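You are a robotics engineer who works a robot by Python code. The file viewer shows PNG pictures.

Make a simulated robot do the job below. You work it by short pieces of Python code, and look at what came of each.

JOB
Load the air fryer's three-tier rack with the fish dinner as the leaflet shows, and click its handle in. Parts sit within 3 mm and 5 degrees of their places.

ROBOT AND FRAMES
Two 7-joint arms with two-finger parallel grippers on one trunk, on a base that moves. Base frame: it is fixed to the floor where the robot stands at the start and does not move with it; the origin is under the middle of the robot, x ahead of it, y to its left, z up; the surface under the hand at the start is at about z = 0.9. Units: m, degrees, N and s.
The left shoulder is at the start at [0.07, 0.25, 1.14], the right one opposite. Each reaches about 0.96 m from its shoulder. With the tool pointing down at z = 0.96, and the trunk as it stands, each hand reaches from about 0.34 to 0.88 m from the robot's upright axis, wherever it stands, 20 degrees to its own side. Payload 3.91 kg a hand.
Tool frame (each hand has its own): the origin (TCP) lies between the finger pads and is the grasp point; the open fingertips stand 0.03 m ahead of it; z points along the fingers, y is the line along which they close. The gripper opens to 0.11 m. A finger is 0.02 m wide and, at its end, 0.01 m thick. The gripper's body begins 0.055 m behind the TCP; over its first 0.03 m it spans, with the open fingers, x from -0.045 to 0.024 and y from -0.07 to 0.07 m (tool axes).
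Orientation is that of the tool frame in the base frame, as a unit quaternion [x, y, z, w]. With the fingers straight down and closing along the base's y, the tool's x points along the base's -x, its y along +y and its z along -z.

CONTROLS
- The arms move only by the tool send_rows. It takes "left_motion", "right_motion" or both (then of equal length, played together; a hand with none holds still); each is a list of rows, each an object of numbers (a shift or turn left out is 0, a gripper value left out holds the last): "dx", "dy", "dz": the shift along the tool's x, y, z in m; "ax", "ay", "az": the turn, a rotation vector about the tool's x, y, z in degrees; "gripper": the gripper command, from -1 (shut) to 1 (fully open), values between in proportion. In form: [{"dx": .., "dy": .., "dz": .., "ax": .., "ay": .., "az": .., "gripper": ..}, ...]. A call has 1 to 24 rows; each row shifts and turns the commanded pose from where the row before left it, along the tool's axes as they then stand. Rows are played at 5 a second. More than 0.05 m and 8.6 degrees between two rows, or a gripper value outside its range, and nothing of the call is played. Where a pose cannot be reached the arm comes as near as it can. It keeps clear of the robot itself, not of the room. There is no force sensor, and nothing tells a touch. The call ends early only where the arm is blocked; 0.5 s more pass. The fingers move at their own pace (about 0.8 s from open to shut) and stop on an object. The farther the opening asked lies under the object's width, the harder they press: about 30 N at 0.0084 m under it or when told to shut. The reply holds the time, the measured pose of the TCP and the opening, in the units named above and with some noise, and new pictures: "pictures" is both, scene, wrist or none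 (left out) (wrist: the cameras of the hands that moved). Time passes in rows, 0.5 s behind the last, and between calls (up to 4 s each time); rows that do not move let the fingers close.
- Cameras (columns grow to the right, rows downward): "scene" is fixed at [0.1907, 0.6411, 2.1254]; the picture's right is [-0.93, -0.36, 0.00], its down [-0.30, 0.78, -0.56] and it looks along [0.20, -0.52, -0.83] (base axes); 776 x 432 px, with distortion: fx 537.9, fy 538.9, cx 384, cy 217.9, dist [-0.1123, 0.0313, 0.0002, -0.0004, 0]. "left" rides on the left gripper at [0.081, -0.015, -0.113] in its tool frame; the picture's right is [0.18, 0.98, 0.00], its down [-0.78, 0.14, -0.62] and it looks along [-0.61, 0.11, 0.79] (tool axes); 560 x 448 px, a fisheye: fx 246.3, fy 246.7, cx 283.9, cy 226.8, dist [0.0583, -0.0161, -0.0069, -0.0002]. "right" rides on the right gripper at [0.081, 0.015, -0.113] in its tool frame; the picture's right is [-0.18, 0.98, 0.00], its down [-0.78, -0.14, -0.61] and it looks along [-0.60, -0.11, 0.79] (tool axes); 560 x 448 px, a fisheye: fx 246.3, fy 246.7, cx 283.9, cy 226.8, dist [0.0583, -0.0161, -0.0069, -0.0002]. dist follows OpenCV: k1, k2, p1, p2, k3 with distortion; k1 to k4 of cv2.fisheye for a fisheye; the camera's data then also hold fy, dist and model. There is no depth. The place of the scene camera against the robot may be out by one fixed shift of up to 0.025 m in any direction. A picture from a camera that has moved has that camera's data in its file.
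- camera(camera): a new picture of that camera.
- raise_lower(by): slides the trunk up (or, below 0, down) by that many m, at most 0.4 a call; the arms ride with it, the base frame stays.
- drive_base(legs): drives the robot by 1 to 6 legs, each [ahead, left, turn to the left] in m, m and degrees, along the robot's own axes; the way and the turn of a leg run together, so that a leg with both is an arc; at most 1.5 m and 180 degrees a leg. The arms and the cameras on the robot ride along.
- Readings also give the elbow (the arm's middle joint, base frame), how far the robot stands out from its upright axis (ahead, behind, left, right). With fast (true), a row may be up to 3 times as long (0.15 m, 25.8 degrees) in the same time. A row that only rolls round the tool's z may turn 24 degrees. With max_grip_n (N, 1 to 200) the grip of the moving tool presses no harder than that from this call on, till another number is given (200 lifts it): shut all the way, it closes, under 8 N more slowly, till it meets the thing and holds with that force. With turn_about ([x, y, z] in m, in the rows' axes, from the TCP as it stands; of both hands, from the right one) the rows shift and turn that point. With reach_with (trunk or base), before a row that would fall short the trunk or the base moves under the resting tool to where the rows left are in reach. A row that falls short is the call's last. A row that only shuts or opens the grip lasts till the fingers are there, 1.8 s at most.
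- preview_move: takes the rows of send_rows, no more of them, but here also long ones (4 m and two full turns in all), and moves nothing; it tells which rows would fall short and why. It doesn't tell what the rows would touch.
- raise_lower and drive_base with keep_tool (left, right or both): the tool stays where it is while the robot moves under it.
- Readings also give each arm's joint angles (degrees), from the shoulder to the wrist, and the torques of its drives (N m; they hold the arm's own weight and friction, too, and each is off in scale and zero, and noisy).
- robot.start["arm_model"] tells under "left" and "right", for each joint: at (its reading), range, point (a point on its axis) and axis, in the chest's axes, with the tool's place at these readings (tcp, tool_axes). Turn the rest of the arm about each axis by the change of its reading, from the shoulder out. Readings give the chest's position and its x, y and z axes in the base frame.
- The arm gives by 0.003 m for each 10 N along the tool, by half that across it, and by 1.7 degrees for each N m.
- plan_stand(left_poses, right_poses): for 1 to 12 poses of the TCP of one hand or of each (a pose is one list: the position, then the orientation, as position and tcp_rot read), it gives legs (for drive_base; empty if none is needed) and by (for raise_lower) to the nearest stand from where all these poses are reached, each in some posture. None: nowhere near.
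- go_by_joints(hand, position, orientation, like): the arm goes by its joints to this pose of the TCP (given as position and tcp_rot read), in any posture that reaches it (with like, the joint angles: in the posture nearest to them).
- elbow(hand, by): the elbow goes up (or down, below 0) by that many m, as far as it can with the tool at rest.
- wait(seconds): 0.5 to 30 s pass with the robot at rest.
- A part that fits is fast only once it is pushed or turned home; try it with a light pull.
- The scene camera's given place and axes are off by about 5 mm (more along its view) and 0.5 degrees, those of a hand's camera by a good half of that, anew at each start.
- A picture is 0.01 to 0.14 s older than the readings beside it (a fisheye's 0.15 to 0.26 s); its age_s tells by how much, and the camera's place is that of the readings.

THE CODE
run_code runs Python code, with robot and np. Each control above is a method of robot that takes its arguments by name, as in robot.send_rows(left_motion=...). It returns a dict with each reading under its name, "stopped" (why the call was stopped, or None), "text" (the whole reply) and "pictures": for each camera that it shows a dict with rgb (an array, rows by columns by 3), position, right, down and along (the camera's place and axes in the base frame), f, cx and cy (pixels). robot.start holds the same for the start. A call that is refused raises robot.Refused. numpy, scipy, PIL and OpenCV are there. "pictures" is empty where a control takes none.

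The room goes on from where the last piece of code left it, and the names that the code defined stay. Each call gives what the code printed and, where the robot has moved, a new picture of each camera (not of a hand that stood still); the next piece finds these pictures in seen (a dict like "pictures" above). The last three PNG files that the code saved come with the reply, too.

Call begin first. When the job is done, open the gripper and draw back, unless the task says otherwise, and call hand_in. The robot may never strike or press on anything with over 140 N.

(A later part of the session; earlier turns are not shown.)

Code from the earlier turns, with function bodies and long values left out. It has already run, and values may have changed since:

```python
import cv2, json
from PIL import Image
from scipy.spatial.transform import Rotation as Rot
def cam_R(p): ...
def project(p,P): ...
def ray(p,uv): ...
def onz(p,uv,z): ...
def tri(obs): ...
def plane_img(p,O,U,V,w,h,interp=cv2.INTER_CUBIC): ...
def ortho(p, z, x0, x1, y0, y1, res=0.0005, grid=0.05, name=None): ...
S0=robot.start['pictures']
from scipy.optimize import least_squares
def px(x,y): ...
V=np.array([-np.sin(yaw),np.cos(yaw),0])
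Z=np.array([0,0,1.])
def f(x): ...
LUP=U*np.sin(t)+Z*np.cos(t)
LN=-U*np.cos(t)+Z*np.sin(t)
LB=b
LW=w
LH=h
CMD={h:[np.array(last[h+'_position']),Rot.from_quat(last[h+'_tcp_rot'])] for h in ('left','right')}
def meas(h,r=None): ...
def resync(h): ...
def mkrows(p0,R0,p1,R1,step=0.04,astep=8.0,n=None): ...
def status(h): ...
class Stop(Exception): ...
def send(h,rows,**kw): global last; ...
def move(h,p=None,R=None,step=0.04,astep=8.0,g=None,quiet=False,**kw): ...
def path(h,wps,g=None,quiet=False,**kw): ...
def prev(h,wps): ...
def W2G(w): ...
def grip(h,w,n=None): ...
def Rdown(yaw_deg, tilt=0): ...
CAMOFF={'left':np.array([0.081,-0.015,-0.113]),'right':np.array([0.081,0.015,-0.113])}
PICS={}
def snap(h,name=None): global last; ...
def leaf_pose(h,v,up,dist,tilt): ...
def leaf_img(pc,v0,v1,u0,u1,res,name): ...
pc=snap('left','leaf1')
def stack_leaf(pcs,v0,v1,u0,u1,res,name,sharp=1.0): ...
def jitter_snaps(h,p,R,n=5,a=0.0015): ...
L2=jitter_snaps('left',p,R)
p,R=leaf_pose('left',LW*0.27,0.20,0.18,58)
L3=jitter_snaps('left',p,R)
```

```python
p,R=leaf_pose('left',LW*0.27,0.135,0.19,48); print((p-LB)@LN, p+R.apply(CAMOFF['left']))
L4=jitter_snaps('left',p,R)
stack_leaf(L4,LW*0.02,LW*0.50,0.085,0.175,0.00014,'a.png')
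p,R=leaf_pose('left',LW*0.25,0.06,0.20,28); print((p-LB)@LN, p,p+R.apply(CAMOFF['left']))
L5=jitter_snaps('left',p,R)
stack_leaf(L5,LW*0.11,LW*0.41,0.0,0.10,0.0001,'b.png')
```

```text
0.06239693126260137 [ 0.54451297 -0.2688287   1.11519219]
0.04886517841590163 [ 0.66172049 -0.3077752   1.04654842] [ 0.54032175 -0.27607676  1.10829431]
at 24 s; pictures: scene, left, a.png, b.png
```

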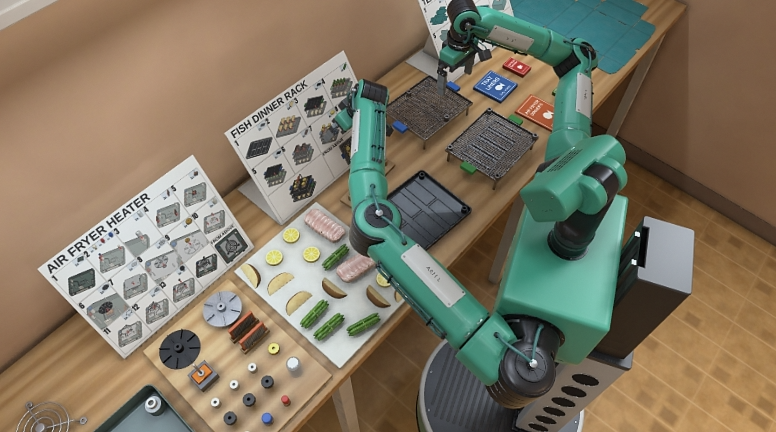

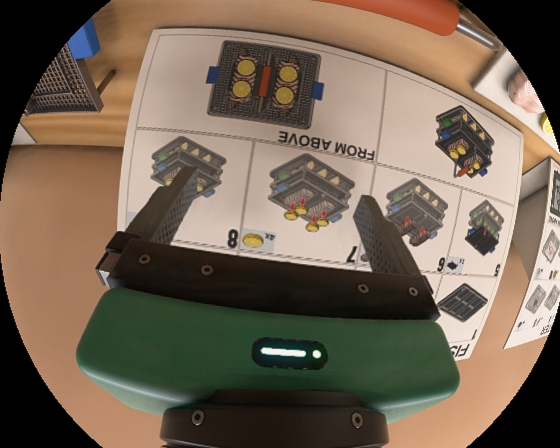

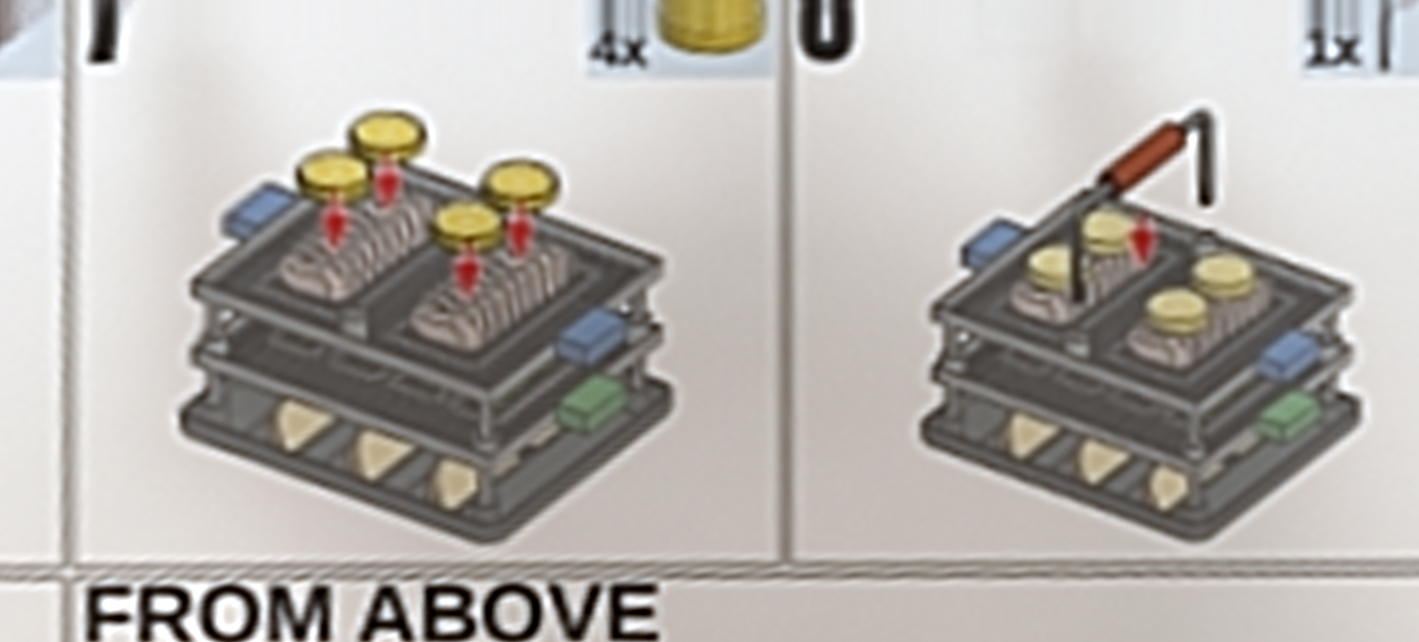

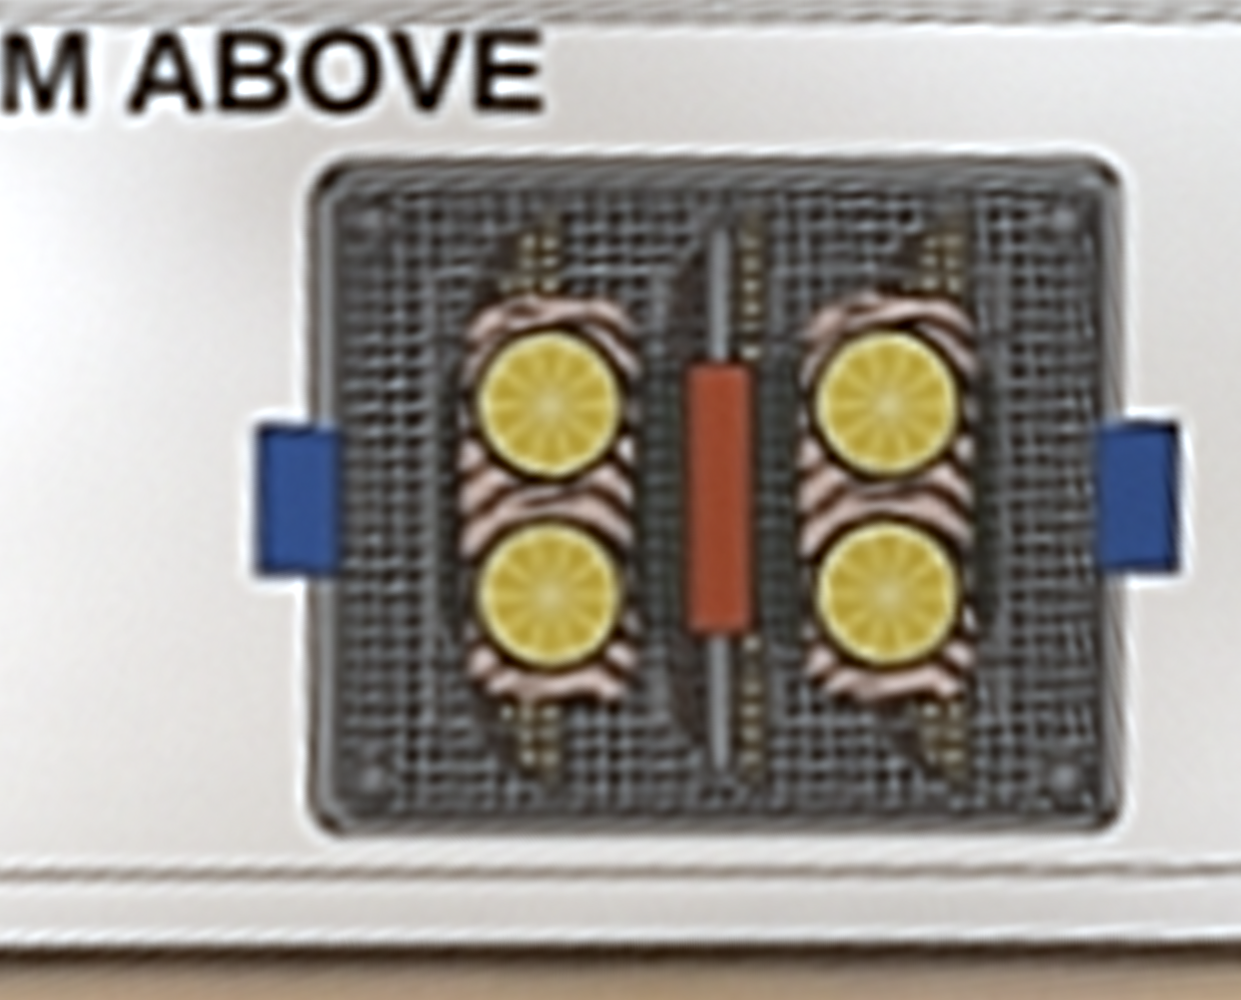

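```python
p,R=leaf_pose('left',LW*0.73,0.06,0.205,30); print((p-LB)@LN, p,p+R.apply(CAMOFF['left']))
path('left',[(CMD['left'][0]+0.02*LN,None),(p+0.02*LN,R)])
L6=jitter_snaps('left',p,R)
stack_leaf(L6,LW*0.58,LW*0.88,0.0,0.10,0.0001,'a.png')
path('left',[(p+0.05*LN+0.03*Z,None),([0.46,-0.19,1.07],Rdown(-21.5,0))])
pc=snap('left','tray0')
ortho(pc,0.903,0.24,0.6,-0.37,-0.01,0.0003,name='b.png');
```

```text
0.056286106636127445 [ 0.72846943 -0.12049173  1.05006924] [ 0.60513633 -0.08803132  1.10743011]
left pos [ 0.7139 -0.1115  1.0693] err(mm) [1.6 2.6 9.3] rot err [-1.4 -3.6  0.1] w 0.1101 J [100.1, 5.8, -91.8, 75.4, 73.6, -69.6, 52.5]
left pos [ 0.4631 -0.1865  1.0649] err(mm) [ 3.1  3.5 -5.1] rot err [-1.2 -3.5  0.3] w 0.1101 J [102.7, -5.7, -86.1, 87.8, 98.8, -91.9, 72.9]
at 31 s; pictures: scene, left, a.png, b.png
```

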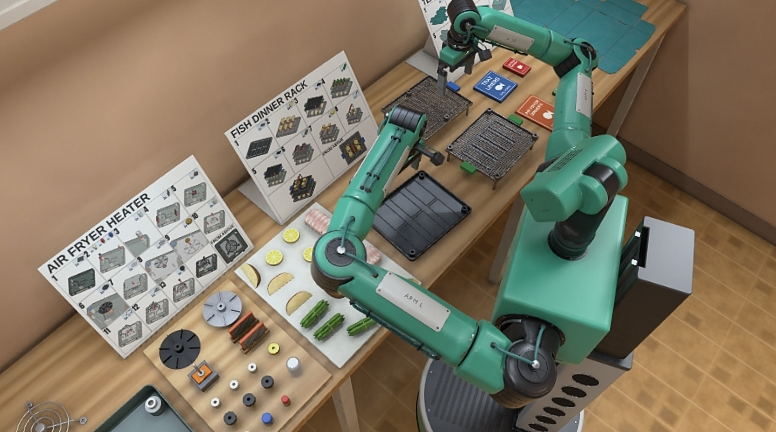

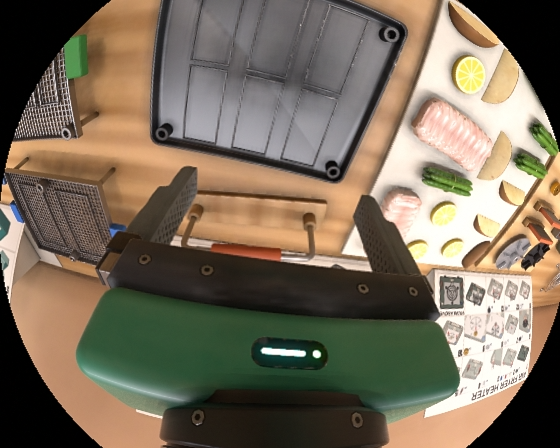

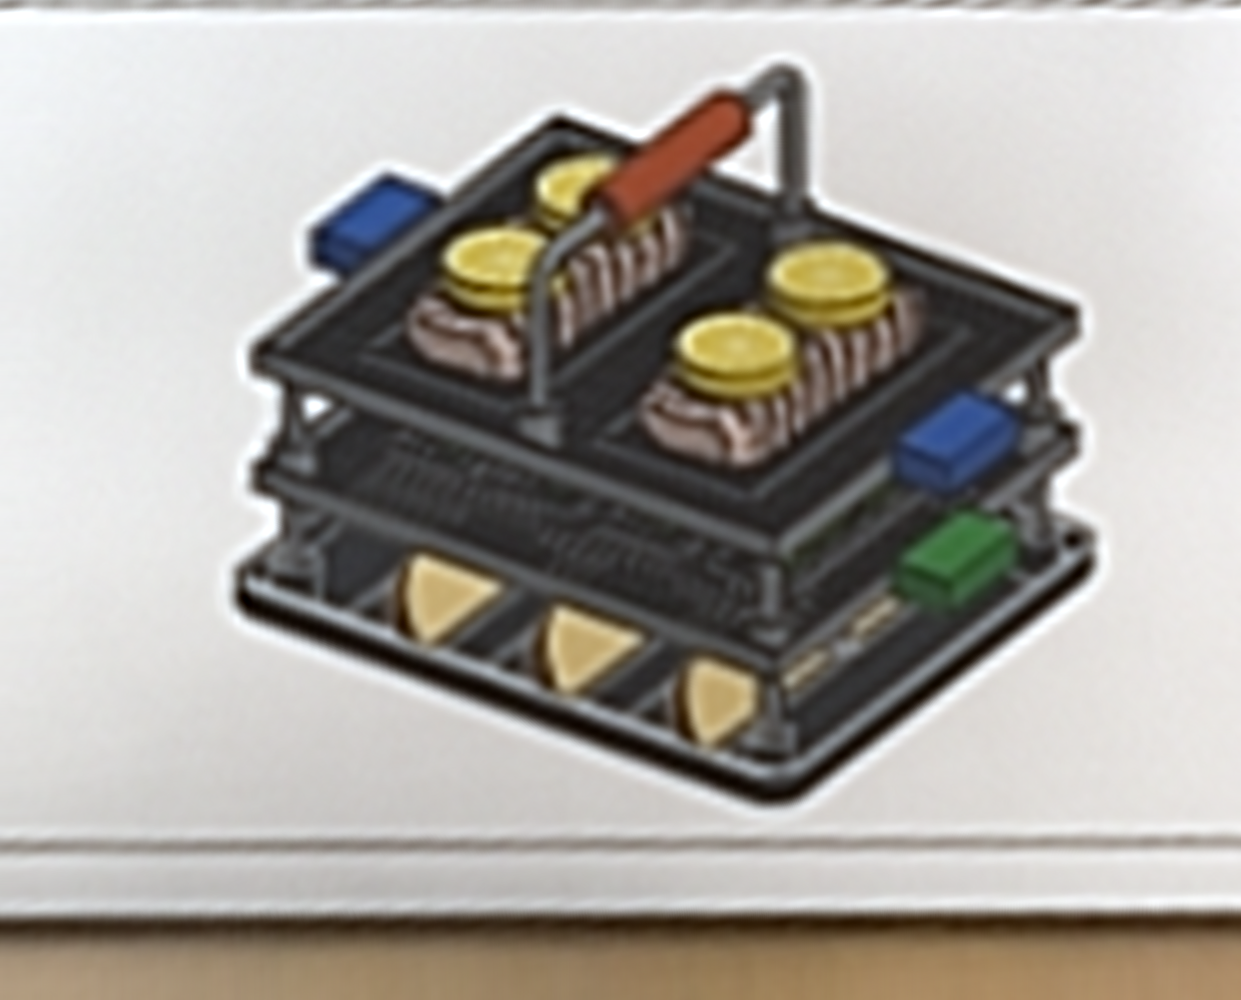

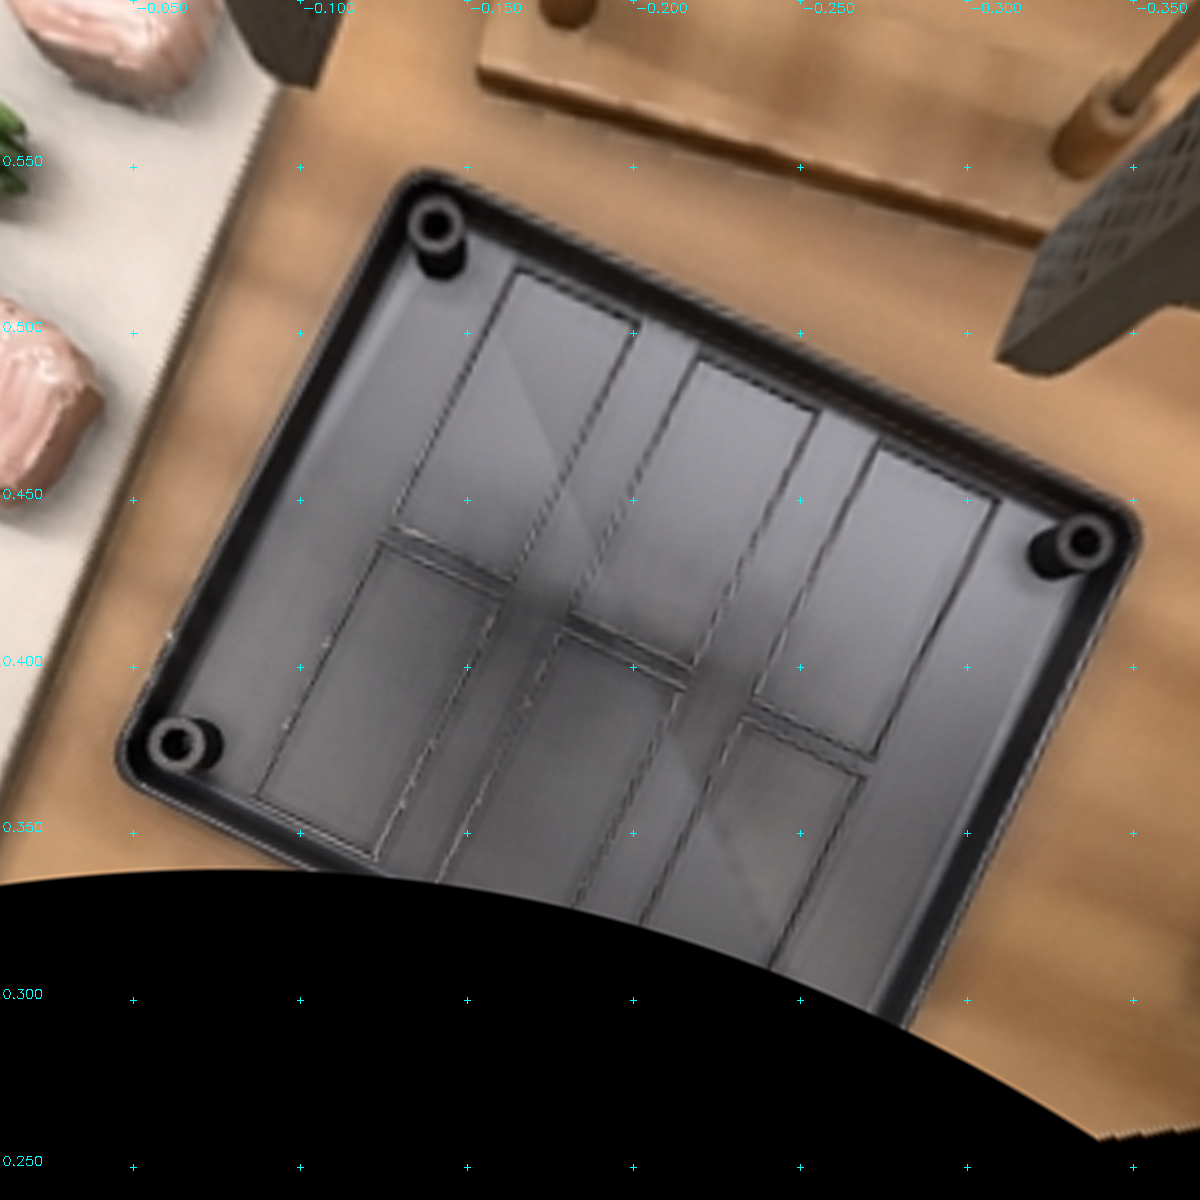

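```python
for i in range(3):
    resync('left'); move('left',[0.44,-0.19,1.10],Rdown(-21.5,0))
for i in range(3):
    last=robot.send_rows(left_motion=[dict(dx=0)]); print(status('left'))
for i in range(3):
    last=robot.wait(seconds=0.5); print(status('left'))
r=robot.camera(camera='left'); print(r['text']); print(r.keys())
d=cv2.absdiff(robot.camera(camera='scene')['pictures']['scene']['rgb'],S0['scene']['rgb']); Image.fromarray(np.clip(d*3.,0,255).astype(np.uint8)).save('a.png')
```

```text
left pos [ 0.4406 -0.1892  1.101 ] err(mm) [0.6 0.8 1. ] rot err [-0.2 -0.2 -0.1] w 0.1101 J [105.2, -6.9, -83.1, 86.6, 104.5, -95.4, 73.6]
left pos [ 0.4392 -0.1899  1.1   ] err(mm) [-0.8  0.1  0. ] rot err [-0.2 -0.2 -0.1] w 0.1101 J [105.2, -7.1, -83.2, 86.6, 104.5, -95.3, 73.8]
left pos [ 0.4407 -0.1912  1.0986] err(mm) [ 0.7 -1.2 -1.4] rot err [ 0.4  0.3 -0.1] w 0.1101 J [105.2, -7.4, -83.3, 86.0, 104.8, -95.8, 73.4]
left pos [ 0.4407 -0.191   1.0987] err(mm) [ 0.7 -1.  -1.3] rot err [ 0.4  0.3 -0.1] w 0.1101 J [105.2, -7.4, -83.3, 86.0, 104.8, -95.8, 73.4]
left pos [ 0.4408 -0.191   1.0987] err(mm) [ 0.8 -1.  -1.3] rot err [ 0.4  0.2 -0.1] w 0.1101 J [105.2, -7.4, -83.3, 86.0, 104.8, -95.8, 73.4]
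left pos [ 0.4408 -0.191   1.0987] err(mm) [ 0.8 -1.  -1.3] rot err [ 0.4  0.2 -0.1] w 0.1101 J [105.2, -7.4, -83.3, 86.0, 104.8, -95.8, 73.4]
left pos [ 0.4408 -0.191   1.0987] err(mm) [ 0.8 -1.  -1.3] rot err [ 0.4  0.2 -0.1] w 0.1101 J [105.2, -7.4, -83.3, 86.0, 104.8, -95.8, 73.4]
left pos [ 0.4408 -0.191   1.0987] err(mm) [ 0.8 -1.  -1.3] rot err [ 0.4  0.2 -0.1] w 0.1101 J [105.2, -7.4, -83.3, 86.0, 104.8, -95.8, 73.4]
left pos [ 0.4408 -0.191   1.0987] err(mm) [ 0.8 -1.  -1.3] rot err [ 0.4  0.2 -0.1] w 0.1101 J [105.2, -7.4, -83.3, 86.0, 104.8, -95.8, 73.4]
taken
dict_keys(['stopped', 'text', 'taken', 'pictures'])
at 35 s; pictures: scene, left, a.png
```

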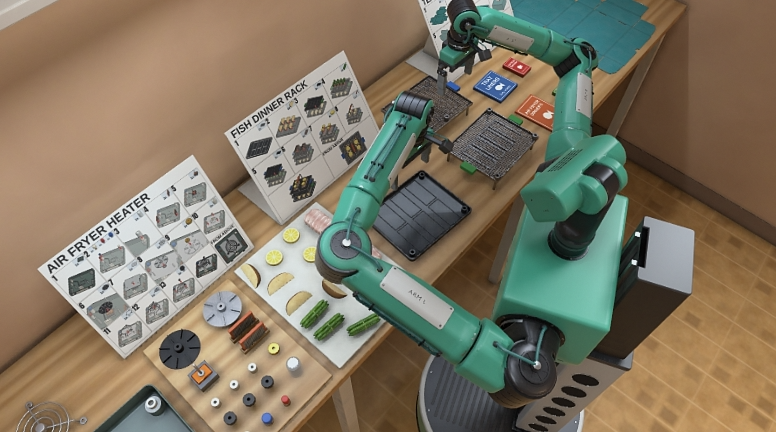

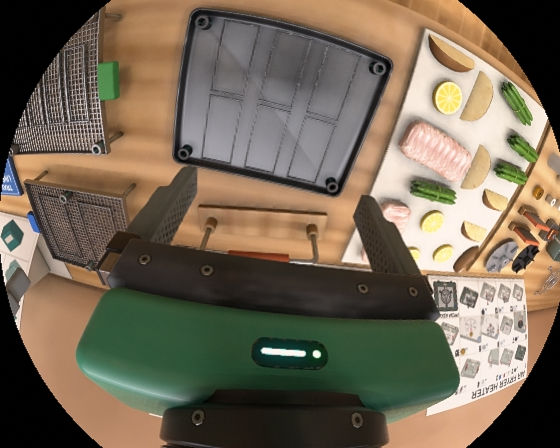

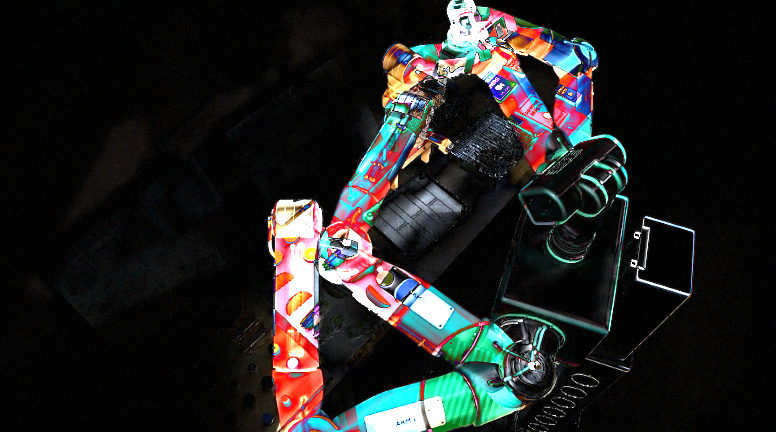

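```python
def step(h,d,a=(0,0,0),n=1,pr=True,**kw):
    global last
    p0,R0=meas(h); dd=R0.inv().apply(np.array(d,float))/n; aa=R0.inv().apply(np.array(a,float))/n
    rows=[dict(dx=float(dd[0]),dy=float(dd[1]),dz=float(dd[2]),ax=float(aa[0]),ay=float(aa[1]),az=float(aa[2])) for i in range(n)]
    send(h,rows,**kw); p1,R1=meas(h)
    if pr: print(np.round(np.array(d)*1000,1),a,'->',np.round((p1-p0)*1000,1),np.round(np.degrees((R1*R0.inv()).as_rotvec()),2),last[h+'_joint angles'],last['chest position'])
for d in [(1,0,0)]*3+[(-1,0,0)]*3+[(0,1,0)]*3+[(0,-1,0)]*3+[(0,0,1)]*3+[(0,0,-1)]*3+[(0,0,10),(0,0,-10),(0,0,-10),(0,0,10)]:
    step('left',np.array(d)/1000)
```

```text
[1. 0. 0.] (0, 0, 0) -> [0.3 0.  1.7] [0. 0. 0.] [105.2, -7.3, -83.3, 86.0, 104.8, -95.8, 73.4] [0.0037, -0.0029, 1.1443]
[1. 0. 0.] (0, 0, 0) -> [0.7 1.3 0.2] [0. 0. 0.] [105.2, -7.3, -83.3, 85.9, 104.8, -95.8, 73.3] [0.0037, -0.0029, 1.1443]
[1. 0. 0.] (0, 0, 0) -> [ 0.5 -0.9  0.1] [0. 0. 0.] [105.2, -7.3, -83.3, 85.7, 104.7, -95.9, 73.1] [0.0037, -0.0029, 1.1443]
[-1.  0.  0.] (0, 0, 0) -> [ 0.4  0.2 -1. ] [0. 0. 0.] [105.2, -7.3, -83.2, 85.9, 104.7, -95.9, 73.3] [0.0037, -0.0029, 1.1443]
[-1.  0.  0.] (0, 0, 0) -> [-2.5  0.2  1.3] [0. 0. 0.] [105.2, -7.3, -83.2, 86.1, 104.8, -95.8, 73.5] [0.0037, -0.0029, 1.1443]
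[-1.  0.  0.] (0, 0, 0) -> [-1.1 -0.8 -2.3] [0. 0. 0.] [105.2, -7.4, -83.3, 86.1, 104.7, -95.8, 73.5] [0.0037, -0.0029, 1.1443]
[0. 1. 0.] (0, 0, 0) -> [0.8 0.1 0.9] [-0.11  0.02  0.  ] [105.2, -7.2, -83.2, 86.3, 104.7, -95.8, 73.6] [0.0037, -0.0029, 1.1443]
[0. 1. 0.] (0, 0, 0) -> [-0.4  0.4  0. ] [ 0.09 -0.13 -0.11] [105.1, -7.2, -83.2, 86.4, 104.7, -95.8, 73.6] [0.0037, -0.0029, 1.1443]
[0. 1. 0.] (0, 0, 0) -> [0.3 4.2 0.2] [-0.11  0.02  0.11] [105.1, -6.9, -83.2, 86.7, 104.7, -95.8, 73.7] [0.0037, -0.0028, 1.1443]
[ 0. -1.  0.] (0, 0, 0) -> [-1.2 -3.9 -0.3] [ 0.11 -0.02 -0.  ] [105.1, -7.0, -83.2, 86.5, 104.7, -95.8, 73.6] [0.0037, -0.0028, 1.1443]
[ 0. -1.  0.] (0, 0, 0) -> [1.6 0.1 0.4] [0. 0. 0.] [105.1, -7.2, -83.2, 86.4, 104.7, -95.8, 73.7] [0.0037, -0.0029, 1.1443]
[ 0. -1.  0.] (0, 0, 0) -> [-0.7 -0.6 -0.3] [0. 0. 0.] [105.2, -7.3, -83.2, 86.3, 104.7, -95.9, 73.7] [0.0037, -0.0029, 1.1443]
[0. 0. 1.] (0, 0, 0) -> [-0.9 -1.   1.9] [-0.11  0.02  0.  ] [105.2, -7.4, -83.1, 86.1, 104.8, -95.9, 73.6] [0.0037, -0.0029, 1.1443]
[0. 0. 1.] (0, 0, 0) -> [1.4 0.7 0.3] [0. 0. 0.] [105.3, -7.3, -83.0, 86.1, 104.9, -96.0, 73.6] [0.0037, -0.0028, 1.1443]
[0. 0. 1.] (0, 0, 0) -> [-1.  -0.8  1.7] [0.02 0.11 0.  ] [105.4, -7.4, -82.9, 86.0, 104.9, -96.1, 73.6] [0.0037, -0.0029, 1.1443]
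[ 0.  0. -1.] (0, 0, 0) -> [ 0.6  1.2 -0.3] [ 0.09 -0.13 -0.  ] [105.3, -7.3, -83.0, 86.1, 104.8, -96.1, 73.5] [0.0037, -0.0029, 1.1443]
[ 0.  0. -1.] (0, 0, 0) -> [-0.8 -0.3 -2.1] [0. 0. 0.] [105.2, -7.4, -83.0, 86.1, 104.8, -96.0, 73.6] [0.0037, -0.0029, 1.1443]
[ 0.  0. -1.] (0, 0, 0) -> [ 1.   0.7 -0.1] [0. 0. 0.] [105.1, -7.3, -83.2, 86.1, 104.6, -95.9, 73.6] [0.0037, -0.0029, 1.1443]
[ 0.  0. 10.] (0, 0, 0) -> [-0.1 -0.4  8.9] [-0.09  0.13  0.  ] [105.8, -7.4, -82.3, 85.7, 105.3, -96.7, 73.4] [0.0035, -0.0028, 1.1443]
[  0.   0. -10.] (0, 0, 0) -> [ 0.6 -2.6 -8.9] [ 0.09 -0.13 -0.  ] [105.0, -7.4, -82.9, 86.1, 104.5, -96.1, 73.7] [0.0039, -0.0029, 1.1443]
[  0.   0. -10.] (0, 0, 0) -> [  0.8   1.7 -11.1] [0.02 0.11 0.  ] [104.1, -7.4, -83.6, 86.6, 103.8, -95.4, 73.9] [0.004, -0.0028, 1.1443]
[ 0.  0. 10.] (0, 0, 0) -> [-1.4 -0.1 10.3] [-0.04 -0.22 -0.11] [105.5, -7.3, -83.5, 86.3, 105.0, -95.6, 73.5] [0.0035, -0.0028, 1.1439]
at 46 s; pictures: scene
```

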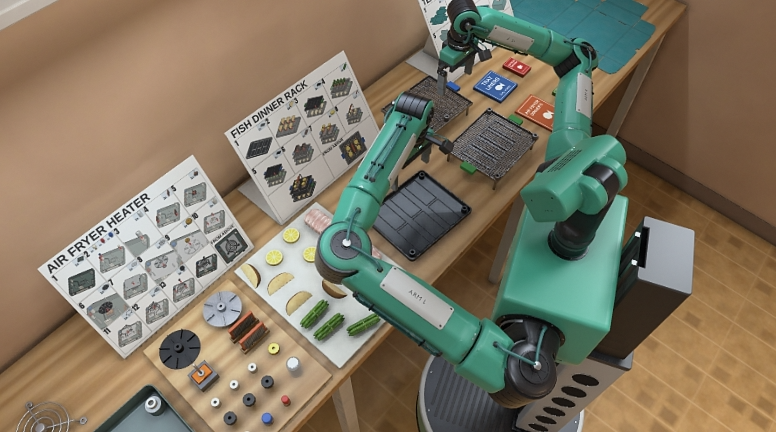

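```python
for nm,L,t in (('L2',L2,58),('L3',L3,58),('L4',L4,48),('L5',L5,28),('L6',L6,30)):
    print(nm,[list(np.round(np.degrees((pc['rot']*Rdown(-21.5,t).inv()).as_rotvec()),1)) for pc in L].__repr__().replace('np.float64',''))
AM=robot.start['arm_model']
def fk(h,r=None):
    r=r or last; m=AM[h]; q=np.array(r[h+'_joint angles'])-np.array(m['at'])
    p=np.array(m['tcp']); R=np.array(m['tool_axes']).T
    for i in range(6,-1,-1):
        a=np.array(m['axis'][i]); a=a/np.linalg.norm(a); c=np.array(m['point'][i]); Q=Rot.from_rotvec(a*np.radians(q[i])).as_matrix()
        p=c+Q@(p-c); R=Q@R
    C=Rot.from_matrix(np.array(r['chest axes']).T).as_matrix()
    return np.array(r['chest position'])+C@p,Rot.from_matrix(C@R)
for h in ('left','right'):
    for r in (robot.start,last):
        p,R=fk(h,r); pm,Rm=meas(h,r); print(h,np.round((pm-p)*1000,1),np.round(np.degrees((Rm*R.inv()).as_rotvec()),2))
pc=snap('left'); pm,Rm=meas('left'); print(pc['position'],pm+Rm.apply(CAMOFF['left']))
print(Rm.inv().apply(pc['position']-pm), Rm.inv().apply(cam_R(pc).T))
for L in (L2,L5):
  for pc in L: print(np.round(pc['rot'].inv().apply(pc['position']-pc['tcp']),4))
```

```text
L2 [[(0.2), (-0.1), (-0.0)], [(0.2), (-0.1), (-0.3)], [(0.1), (-0.2), (-0.2)], [(0.1), (-0.2), (-0.2)], [(0.1), (-0.1), (-0.2)]]
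L3 [[(0.2), (-0.1), (-0.1)], [(0.2), (-0.2), (-0.4)], [(0.2), (-0.2), (-0.3)], [(0.2), (-0.2), (-0.4)], [(0.2), (-0.2), (-0.3)]]
L4 [[(0.0), (0.1), (-0.1)], [(0.0), (0.1), (-0.1)], [(0.0), (0.1), (-0.1)], [(0.0), (0.1), (-0.1)], [(0.0), (0.2), (-0.3)]]
L5 [[(-1.3), (-3.5), (-0.2)], [(-1.3), (-3.5), (-0.2)], [(-1.2), (-3.5), (0.3)], [(-1.3), (-3.5), (0.2)], [(-1.2), (-3.5), (0.3)]]
L6 [[(-1.4), (-3.5), (0.1)], [(-1.3), (-3.6), (0.2)], [(-1.3), (-3.6), (0.2)], [(-1.3), (-3.6), (0.2)], [(-1.3), (-3.6), (0.2)]]
left [ 4.6  0.  -2.9] [-0.    0.28  0.01]
left [ 4.8 -1.4 -0.9] [-0.08  0.12 -0.  ]
right [ 6.2  1.  -3.6] [-0.04  0.22  0.03]
right [ 4.6  0.6 -0.2] [ 0.09  0.16 -0.02]
[ 0.3591 -0.174   1.2136] [ 0.3587598  -0.17628762  1.21320095]
[ 0.08152925 -0.01274617 -0.11338517] [[ 1.79513465e-01  9.83670334e-01  2.14869403e-07]
 [-7.77324151e-01  1.41958956e-01 -6.12951449e-01]
 [-6.03001660e-01  1.10045585e-01  7.90182420e-01]]
[ 0.0812 -0.0141 -0.1146]
[ 0.0793 -0.0124 -0.1134]
[ 0.0794 -0.015  -0.112 ]
[ 0.0797 -0.0147 -0.1145]
[ 0.0811 -0.014  -0.1123]
[ 0.0805 -0.0147 -0.1137]
[ 0.0803 -0.0159 -0.1139]
[ 0.0797 -0.0158 -0.1145]
[ 0.0804 -0.0149 -0.1134]
[ 0.0815 -0.0125 -0.1141]
at 46 s; pictures: none, as the robot has not moved
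```

```python
rec=[]
for d in [(1,0,0)]*3+[(-1,0,0)]*3+[(0,1,0)]*3+[(0,-1,0)]*3+[(0,0,1)]*3+[(0,0,-1)]*3:
    step('left',np.array(d)/1000,pr=False); pc=snap('left'); pf,Rf=fk('left'); pm,Rm=meas('left')
    rec.append((pf,pm,pc['position'],Rot.from_matrix(cam_R(pc)),Rf,Rm))
    print(d,np.round((pf-rec[0][0])*1000,1),np.round((pm-rec[0][1])*1000,1),np.round((pc['position']-rec[0][2])*1000,1),np.round(np.degrees((rec[-1][3]*rec[0][3].inv()).as_rotvec()),2),np.round(np.degrees((Rf*rec[0][4].inv()).as_rotvec()),2))
print(np.mean([r[5].inv().apply(r[2]-r[1]) for r in rec],0))
```

```text
(1, 0, 0) [0. 0. 0.] [0. 0. 0.] [0. 0. 0.] [0. 0. 0.] [0. 0. 0.]
(1, 0, 0) [ 1.2 -0.2  0.3] [0.2 0.4 0.1] [ 0.1 -1.1  0.6] [ 0.06 -0.05 -0.04] [-0.05  0.02  0.09]
(1, 0, 0) [ 2.1 -0.3  0.5] [ 1.2 -0.5 -0.8] [ 2.8 -1.1 -0.3] [ 0.03 -0.09 -0.01] [-0.08 -0.07  0.1 ]
(-1, 0, 0) [ 1.5 -0.2  0.4] [ 0.7 -0.2 -0.9] [ 2.3 -0.8 -0.4] [ 0.04 -0.1  -0.04] [-0.06 -0.08  0.  ]
(-1, 0, 0) [-0.2 -0.1  0.7] [-0.8  0.2 -1.6] [-0.3  0.5 -0.1] [-0.02 -0.03  0.02] [-0.1   0.01 -0.03]
(-1, 0, 0) [-0.2 -0.2  0.6] [-0.9  0.1 -1.6] [-0.4  0.4 -0.1] [-0.02 -0.03  0.02] [-0.1   0.01 -0.03]
(0, 1, 0) [-1.1  1.4  0.4] [-1.8  1.7 -0.6] [-1.9  0.9  1.5] [ 0.03  0.02 -0.02] [-0.05 -0.04 -0.02]
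(0, 1, 0) [-1.7  1.4  0.3] [-2.3  2.  -0.6] [-2.3  1.2  1.5] [ 0.04  0.03 -0.03] [-0.02 -0.05 -0.01]
(0, 1, 0) [-1.3  3.5 -0.3] [-2.   3.  -1.2] [-1.5  3.4 -0.4] [ 0.05 -0.06  0.04] [-0.03  0.02 -0.01]
(0, -1, 0) [-0.7  2.  -0.1] [-1.6  2.8 -2.2] [-1.   2.   0.6] [-0.08  0.03  0.04] [-0.06 -0.05 -0.01]
(0, -1, 0) [-0.4  0.5 -0.1] [-0.6 -0.2 -0.8] [-0.9  0.7 -0.1] [-0.06 -0.08 -0.05] [-0.08 -0.02 -0.01]
(0, -1, 0) [-0.5 -0.1 -0.2] [-0.7 -0.9 -0.5] [-1.9  0.4 -0.1] [-0.11  0.02 -0.07] [-0.08  0.    0.09]
(0, 0, 1) [-1.  -0.1  1.2] [-1.8  0.7  0.7] [-1.8 -0.6  1.1] [ 0.01 -0.    0.02] [-0.07 -0.   -0.05]
(0, 0, 1) [ 0.1 -0.1  2.9] [-1.1  0.4  1.1] [-0.9  0.2  2.7] [-0.02  0.08 -0.02] [-0.11 -0.07  0.02]
(0, 0, 1) [-1.1 -0.5  4. ] [-2.  -0.8  2.1] [-0.8 -0.4  3.7] [-0.04 -0.07  0.04] [-0.08 -0.06 -0.02]
(0, 0, -1) [-1.6  0.1  3.1] [-2.2 -0.1  0.4] [-1.7  0.2  3.6] [-0.11 -0.12  0.03] [-0.05  0.01 -0.01]
(0, 0, -1) [-0.6 -0.1  2. ] [-1.2 -0.1  1.3] [-2.1 -0.8  1.4] [0.02 0.02 0.05] [-0.09  0.01  0.02]
(0, 0, -1) [-1.3 -0.   0.3] [-1.8  0.1 -0.9] [-1.6 -0.4 -0.4] [ 0.04 -0.04  0.04] [-0.05 -0.01  0.06]
[ 0.08125334 -0.01444943 -0.1140766 ]
at 55 s; pictures: scene
```

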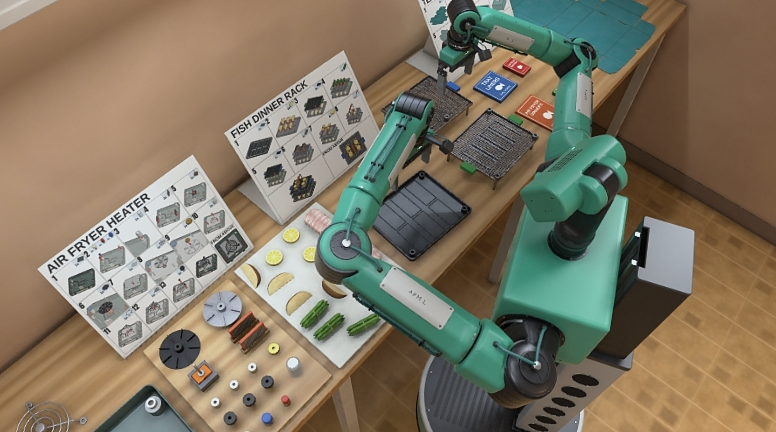

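```python
HIST={'left':[],'right':[]}
CAMNOM={'left':np.array([0.081,-0.015,-0.113]),'right':np.array([0.081,0.015,-0.113])}
def record(r):
    for h in ('left','right'):
        if h+'_position' not in r: continue
        q=np.array(r[h+'_joint angles']); pf,Rf=fk(h,r); pm,Rm=meas(h,r)
        H=HIST[h]
        if H and np.linalg.norm(H[-1][3]-pm)<0.0004 and np.abs(H[-1][0]-q).max()<0.11: continue
        C=np.array(r['chest axes'])
        H.append((q,C@(pm-pf),(Rm*Rf.inv()).as_rotvec(),pm))
def est(h,r=None):
    r=r or last
    q=np.array(r[h+'_joint angles']); pf,Rf=fk(h,r); pm,Rm=meas(h,r); H=HIST[h][-150:]
    if not H: return pm,Rm
    w=np.array([1/(0.36+0.15+(0.07*np.linalg.norm(x[0]-q))**2*(1+0.3*k)) for k,x in enumerate(H[::-1])])[::-1]
    w=w*np.array([np.exp(-(np.linalg.norm(x[0]-q)/25)**2) for x in H])+1e-12
    b=(w[:,None]*np.array([x[1] for x in H])).sum(0)/w.sum()
    pe=pf+np.array(r['chest axes']).T@b
    return 0.62*pe+0.38*pm,Rm
def send2(kw):
    global last
    last=robot.send_rows(**kw); record(last)
    if last['stopped']:
        print('STOPPED',last['stopped']); print(last['text']); raise Stop()
def send(h,rows,**kw):
    for i in range(0,len(rows),24): send2({h+'_motion':rows[i:i+24],**kw})
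    return last
def status(h):
    p,R=est(h)
    return '%s pos %s err %s rot %s w %.4f J %s'%(h,np.round(p,4),np.round((p-CMD[h][0])*1000,1),np.round(np.degrees((R*CMD[h][1].inv()).as_rotvec()),1),last[h+'_gripper_width'],last[h+'_joint angles'])
def path(h,wps,g=None,quiet=False,astep=7.0,fix=True,**kw):
    p0,R0=est(h); rows=[]
    for w in wps:
        p=np.array(w[0],float) if w[0] is not None else p0; R=w[1] if len(w)>1 and w[1] is not None else R0; st=w[2] if len(w)>2 else 0.035
        rows+=mkrows(p0,R0,p,R,st,astep); p0,R0=p,R
    if g is not None: rows[0]['gripper']=float(g)
    rows.append(dict(dx=0.0))
    send(h,rows,**kw); CMD[h]=[p0,R0]
    if fix:
        p,R=est(h)
        if np.linalg.norm(p-p0)>0.002 or np.degrees((R*R0.inv()).magnitude())>0.6:
            if np.linalg.norm(p-p0)>0.02: print('LARGE ERROR',status(h),last['text']); raise Stop()
            send(h,mkrows(p,R,p0,R0,0.01,3))
    if not quiet: print(status(h))
def move(h,p=None,R=None,step=0.035,**kw): path(h,[(p,R,step)],**kw)
def prev(h,wps):
    p0,R0=est(h); rows=[]
    for p,R in wps:
        p=np.array(p,float); rows+=mkrows(p0,R0,p,R,n=1); p0,R0=p,R
    r=robot.preview_move(**{h+'_motion':rows}); print(r['text']); return r
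record(last)
def snap(h,name=None,n=1):
    ps=[robot.camera(camera=h)['pictures'][h] for i in range(n)]
    p=ps[-1]
    if n>1: p['rgb']=np.mean([q['rgb'] for q in ps],0).round().astype(np.uint8)
    p['cam']=h
    if h!='scene':
        p['tcp'],p['rot']=est(h); p['tcp_m']=meas(h)[0]; p['w']=last[h+'_gripper_width']
    if name: PICS[name]=p
    return p
def look_pose(h,tgt,yaw,tilt,dist,ang=14):
    R=Rdown(yaw,tilt); a=np.radians(ang)
    look=R.apply([-np.sin(a),0,np.cos(a)]); cam=np.array(tgt)-look*dist
    return cam-R.apply(CAMOFF[h]),R
plan=[([0.42,-0.16,.9],-21.5,0,0.30),([0.42,-0.16,.9],-50,-10,0.28),([0.46,-0.05,.9],-80,0,0.28),([0.47,0.03,.9],-110,10,0.28),([0.5,0.08,.9],-60,20,0.30),([0.5,0.08,.9],-21.5,0,0.26),([0.48,0.05,.9],15,-10,0.28),([0.48,0.05,.9],50,0,0.28),([0.48,0.05,.9],70,10,0.30),([0.62,0.12,.9],20,10,0.28),([0.66,0.08,.9],-21.5,0,0.28),([0.55,0.1,.9],-21.5,25,0.33)]
wps=[look_pose('left',*x) for x in plan]
for p,R in wps: print(np.round(p,3))
prev('left',wps);
```

```text
[ 0.433 -0.149  1.078]
[ 0.458 -0.181  1.054]
[ 0.477 -0.06   1.059]
[0.489 0.038 1.059]
[0.486 0.133 1.07 ]
[0.522 0.087 1.039]
[0.515 0.075 1.054]
[0.477 0.07  1.059]
[0.458 0.034 1.077]
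[0.601 0.129 1.059]
[0.678 0.089 1.059]
[0.475 0.146 1.088]
every row is in reach
at 55 s; pictures: scene
```

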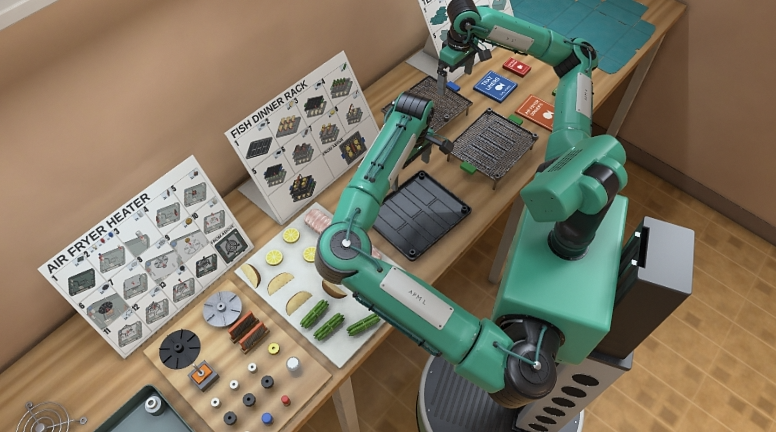

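```python
CAL=[]
for p,R in wps:
    move('left',p,R); CAL.append(snap('left',n=2))
def sheet(ps,name,cols=4,sc=0.75):
    ims=[cv2.resize(p['rgb'][:280],None,fx=sc,fy=sc,interpolation=cv2.INTER_AREA) for p in ps]
    while len(ims)%cols: ims.append(ims[0]*0)
    Image.fromarray(np.vstack([np.hstack(ims[i:i+cols]) for i in range(0,len(ims),cols)])).save(name)
sheet(CAL,'a.png',3,0.9)
```

```text
left pos [ 0.4344 -0.1476  1.0775] err [ 1.1  1.5 -0.6] rot [0.  0.  0.4] w 0.1101 J [103.1, -1.0, -84.1, 95.2, 103.4, -94.2, 76.3]
left pos [ 0.4571 -0.1817  1.0526] err [-0.5 -0.2 -1.4] rot [ 0.3 -0.1 -0.4] w 0.1101 J [99.7, -9.5, -85.5, 79.8, 105.2, -102.2, 40.7]
left pos [ 0.478  -0.0605  1.0587] err [ 0.9 -0.   0. ] rot [-0.4  0.   0.3] w 0.1101 J [96.6, 11.4, -81.3, 101.7, 98.3, -97.8, 11.6]
left pos [0.4881 0.0398 1.0582] err [-1.   1.3 -0.4] rot [ 0.2 -0.1 -0. ] w 0.1101 J [91.0, 28.6, -75.1, 110.5, 100.6, -95.1, -26.5]
left pos [0.4867 0.1329 1.0699] err [ 0.2 -0.5 -0.3] rot [-0.2  0.2  0.2] w 0.1101 J [91.1, 48.0, -72.8, 123.4, 95.0, -85.1, 16.7]
left pos [0.5236 0.0871 1.0408] err [ 1.3 -0.2  1.5] rot [ 0.1 -0.  -0.3] w 0.1101 J [94.3, 31.3, -81.5, 108.0, 96.7, -99.0, 55.7]
left pos [0.5143 0.0753 1.0534] err [-1.   0.3 -0.6] rot [0.  0.2 0.3] w 0.1101 J [95.7, 29.5, -82.0, 102.9, 107.4, -99.4, 91.3]
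left pos [0.4766 0.0694 1.0573] err [-0.4 -0.4 -1.4] rot [-0.  -0.3  0.1] w 0.1101 J [100.4, 30.4, -84.7, 113.9, 102.2, -95.8, 134.5]
left pos [0.4587 0.0357 1.0773] err [0.5 1.8 0.5] rot [ 0.  -0.2 -0.5] w 0.1101 J [110.1, 21.2, -91.5, 112.2, 105.8, -97.7, 159.8]
left pos [0.6033 0.1289 1.059 ] err [ 2.1 -0.3  0.4] rot [ 0.4  0.3 -0.2] w 0.1101 J [103.1, 32.8, -91.4, 99.8, 91.8, -93.5, 86.3]
left pos [0.677  0.0896 1.0586] err [-0.8  0.5 -0.1] rot [-0.3 -0.2 -0.1] w 0.1101 J [100.3, 21.7, -89.9, 75.8, 98.3, -95.6, 33.0]
left pos [0.4759 0.145  1.0885] err [ 0.9 -0.7  0.2] rot [0.2 0.3 0.2] w 0.1101 J [105.1, 48.7, -84.2, 131.0, 86.7, -84.6, 62.3]
at 77 s; pictures: scene, left, a.png
```

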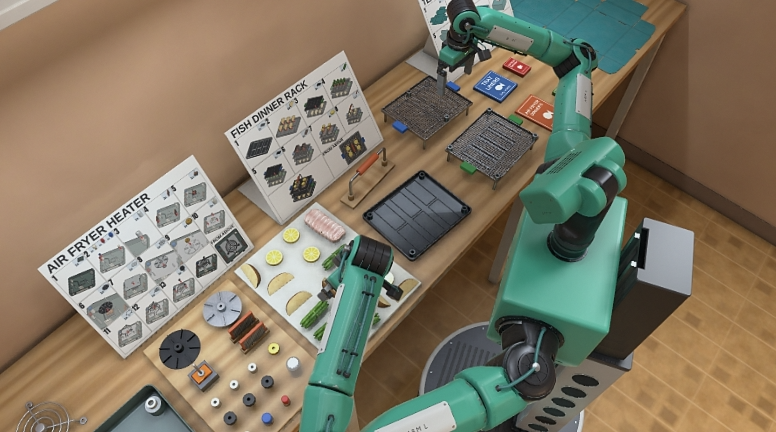

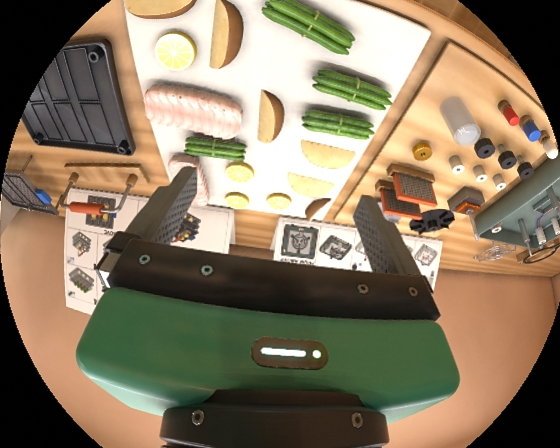

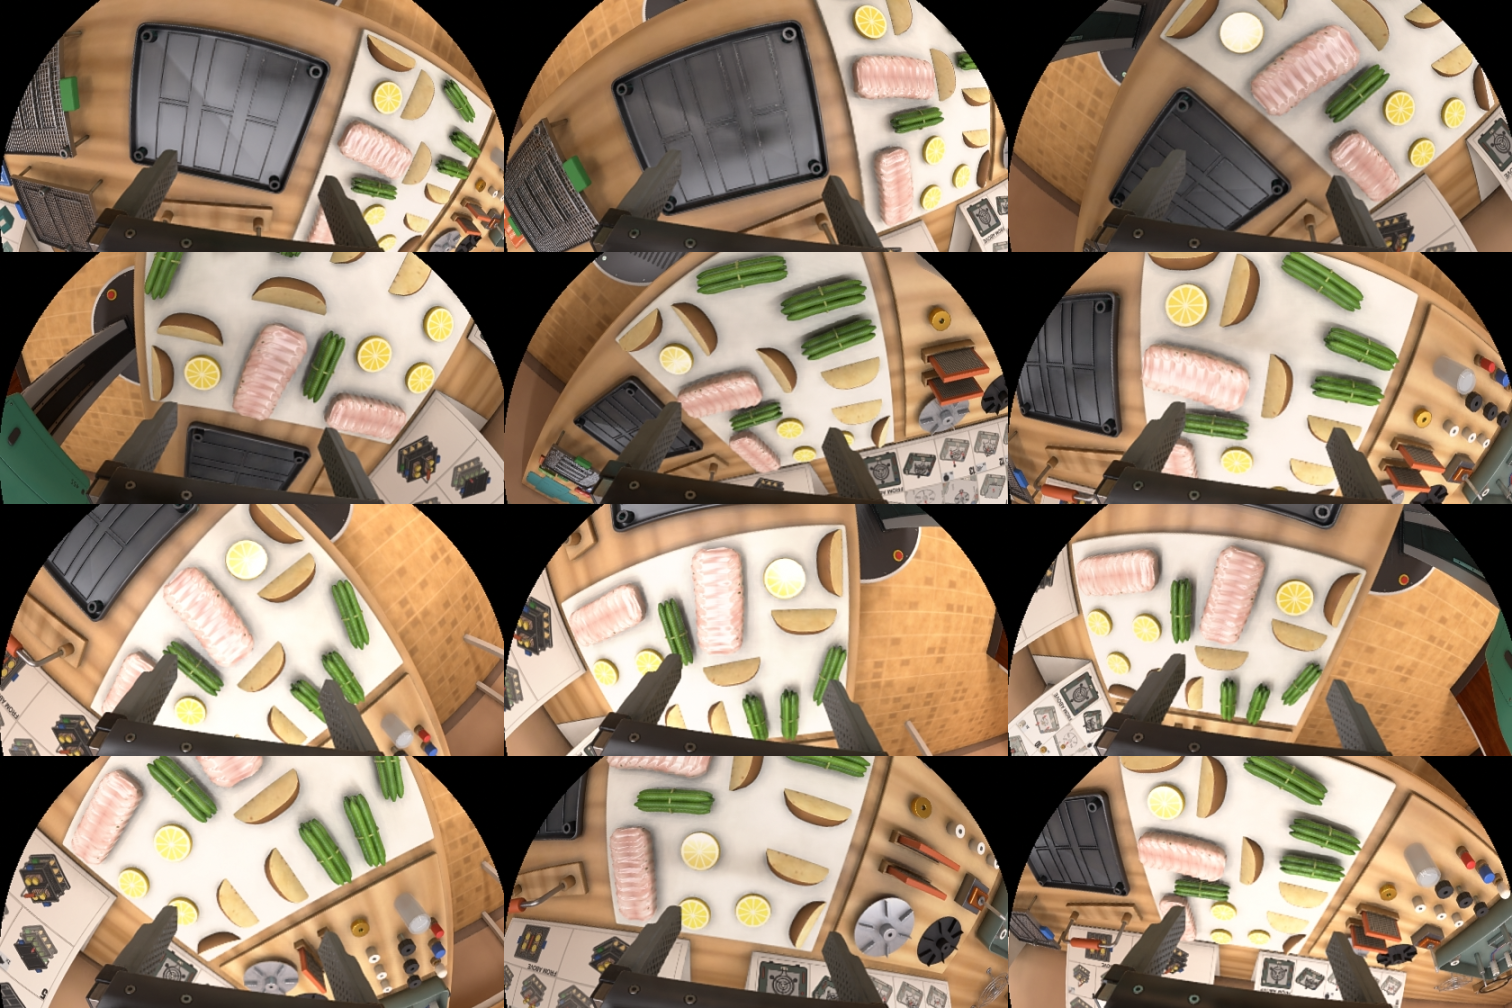

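```python
from scipy.sparse import lil_matrix
def gmask(h):
    m=np.zeros((448,560),np.uint8); cv2.circle(m,(284,227),272,255,-1)
    if h=='left': poly=[(0,448),(0,300),(90,255),(105,225),(135,215),(180,160),(205,162),(200,235),(350,255),(350,190),(380,190),(420,260),(450,280),(470,448)]
    else: poly=[(80,448),(100,280),(140,250),(180,190),(206,192),(200,255),(365,235),(355,163),(382,162),(430,228),(460,240),(490,448)]
    cv2.fillPoly(m,[np.array(poly,np.int32)],0); m[:3]=0; m[300:]=0
    return m
GM={h:gmask(h) for h in ('left','right')}
sift=cv2.SIFT_create(contrastThreshold=0.012)
def feats(p,z,x0,x1,y0,y1,res=0.0007):
    im=ortho(p,z,x0,x1,y0,y1,res,grid=0); q=dict(p); q['rgb']=GM[p['cam']]
    mk=ortho(q,z,x0,x1,y0,y1,res,grid=0); mk=cv2.erode((mk>250).astype(np.uint8)*255,np.ones((15,15),np.uint8))
    g=cv2.cvtColor(im,cv2.COLOR_RGB2GRAY)
    kp=[k for k in sift.detect(g,mk) if k.size<16]
    seen_=set();k2=[]
    for k in kp:
        if k.pt in seen_: continue
        seen_.add(k.pt); k.angle=0; k2.append(k)
    kp,de=sift.compute(g,k2)
    xy=np.array([k.pt for k in kp]); P=np.c_[x1-xy[:,1]*res,y1-xy[:,0]*res,np.full(len(xy),z)]
    r=P-p['position']; ok=-r[:,2]/np.linalg.norm(r,axis=1)>0.55
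    de=np.sqrt(de/(de.sum(1,keepdims=True)+1e-9))
    return P[ok],project(p,P[ok]),de[ok]
def match_all(ps,z,box,gate=0.02):
    F=[feats(p,z,*box) for p in ps]; M=[]
    for i in range(len(ps)):
        for j in range(i+1,len(ps)):
            A,B=F[i],F[j]
            D=np.sqrt(np.maximum(2-2*A[2]@B[2].T,0)); S=np.linalg.norm(A[0][:,None]-B[0][None],axis=2); D[S>gate]=9
            a=D.argmin(1); b=D.argmin(0); Ds=np.sort(D,1)
            for k in range(len(a)):
                if b[a[k]]==k and Ds[k,0]<0.42 and Ds[k,0]<0.8*Ds[k,1]: M.append((i,j,A[1][k],B[1][a[k]]))
    return M
M=match_all(CAL,0.912,(0.25,0.85,-0.4,0.45)); print(len(M))
CAMAX={}
pcs=CAL
Rn=Rot.from_quat([(pc['rot'].inv()*Rot.from_matrix(cam_R(pc))).as_quat() for pc in pcs]).mean(); CAMAX['left']=Rn
def rays_cam(p,uv):
    q=dict(p); q['right'],q['down'],q['along']=np.eye(3); return ray(q,uv)
def calib(ps,M,h):
    Rn=CAMAX[h]
    I=np.array([m[0] for m in M]);J=np.array([m[1] for m in M]); ra=rays_cam(ps[0],np.array([m[2] for m in M])); rb=rays_cam(ps[0],np.array([m[3] for m in M]))
    n=len(ps)
    Rt=Rot.from_quat([Rot.from_quat([(Rot.from_matrix(cam_R(p))*Rn.inv()).as_quat(),p['rot'].as_quat()]).mean().as_quat() for p in ps])
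    Pt=np.array([0.6*p['tcp']+0.4*(p['position']-Rt[i].apply(CAMNOM[h])) for i,p in enumerate(ps)])
    def poses(x):
        d=x[6:].reshape(n,6); R=Rot.from_rotvec(d[:,3:]*np.radians(0.06))*Rt
        return Pt+d[:,:3]*0.0004+R.apply(CAMNOM[h]+x[:3]*0.003),R*Rn*Rot.from_rotvec(x[3:6]*np.radians(0.4))
    def epi(x):
        C,R=poses(x); a=R[I].apply(ra); b=R[J].apply(rb); t=C[J]-C[I]
        nn=np.cross(a,b); e=(nn*t).sum(1)
        den=np.sqrt((np.cross(t,a)**2).sum(1)+(np.cross(t,b)**2).sum(1))
        return e/den*246
    x=np.zeros(6+6*n)
    for sc_ in (2,0.7,0.35):
      for it in range(3):
        e=epi(x); w=1/np.sqrt(1+(e/sc_)**2)/0.5
        r=least_squares(lambda x:np.r_[epi(x)*w,x],x); x=r.x
    e=epi(x); cov=np.linalg.inv(r.jac.T@r.jac)
    print('median epi px before',np.median(np.abs(epi(x*0))),'after',np.median(np.abs(e)),'inl',(np.abs(e)<0.7).sum())
    print('dt mm',x[:3]*3,'+-',np.sqrt(np.diag(cov))[:3]*3,'drot deg',x[3:6]*0.4,'+-',np.sqrt(np.diag(cov))[3:6]*0.4,'view rms',x[6:].reshape(n,6).std(0))
    C,R=poses(x)
    return x,C,R,e
x,Cc,Rc,e=calib(CAL,M,'left')
```

```text
5765
median epi px before 1.618773842707586 after 0.34587170004206136 inl 3985
dt mm [ 1.20246128  3.06246969 -3.72388544] +- [0.23746072 0.19139625 0.87024755] drot deg [-0.05331799  0.28972443 -0.2275229 ] +- [0.03869845 0.04803549 0.05271736] view rms [1.5729367  1.49466942 1.23179534 1.95878268 1.26586474 5.73196024]
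at 77 s; pictures: none, as the robot has not moved
```

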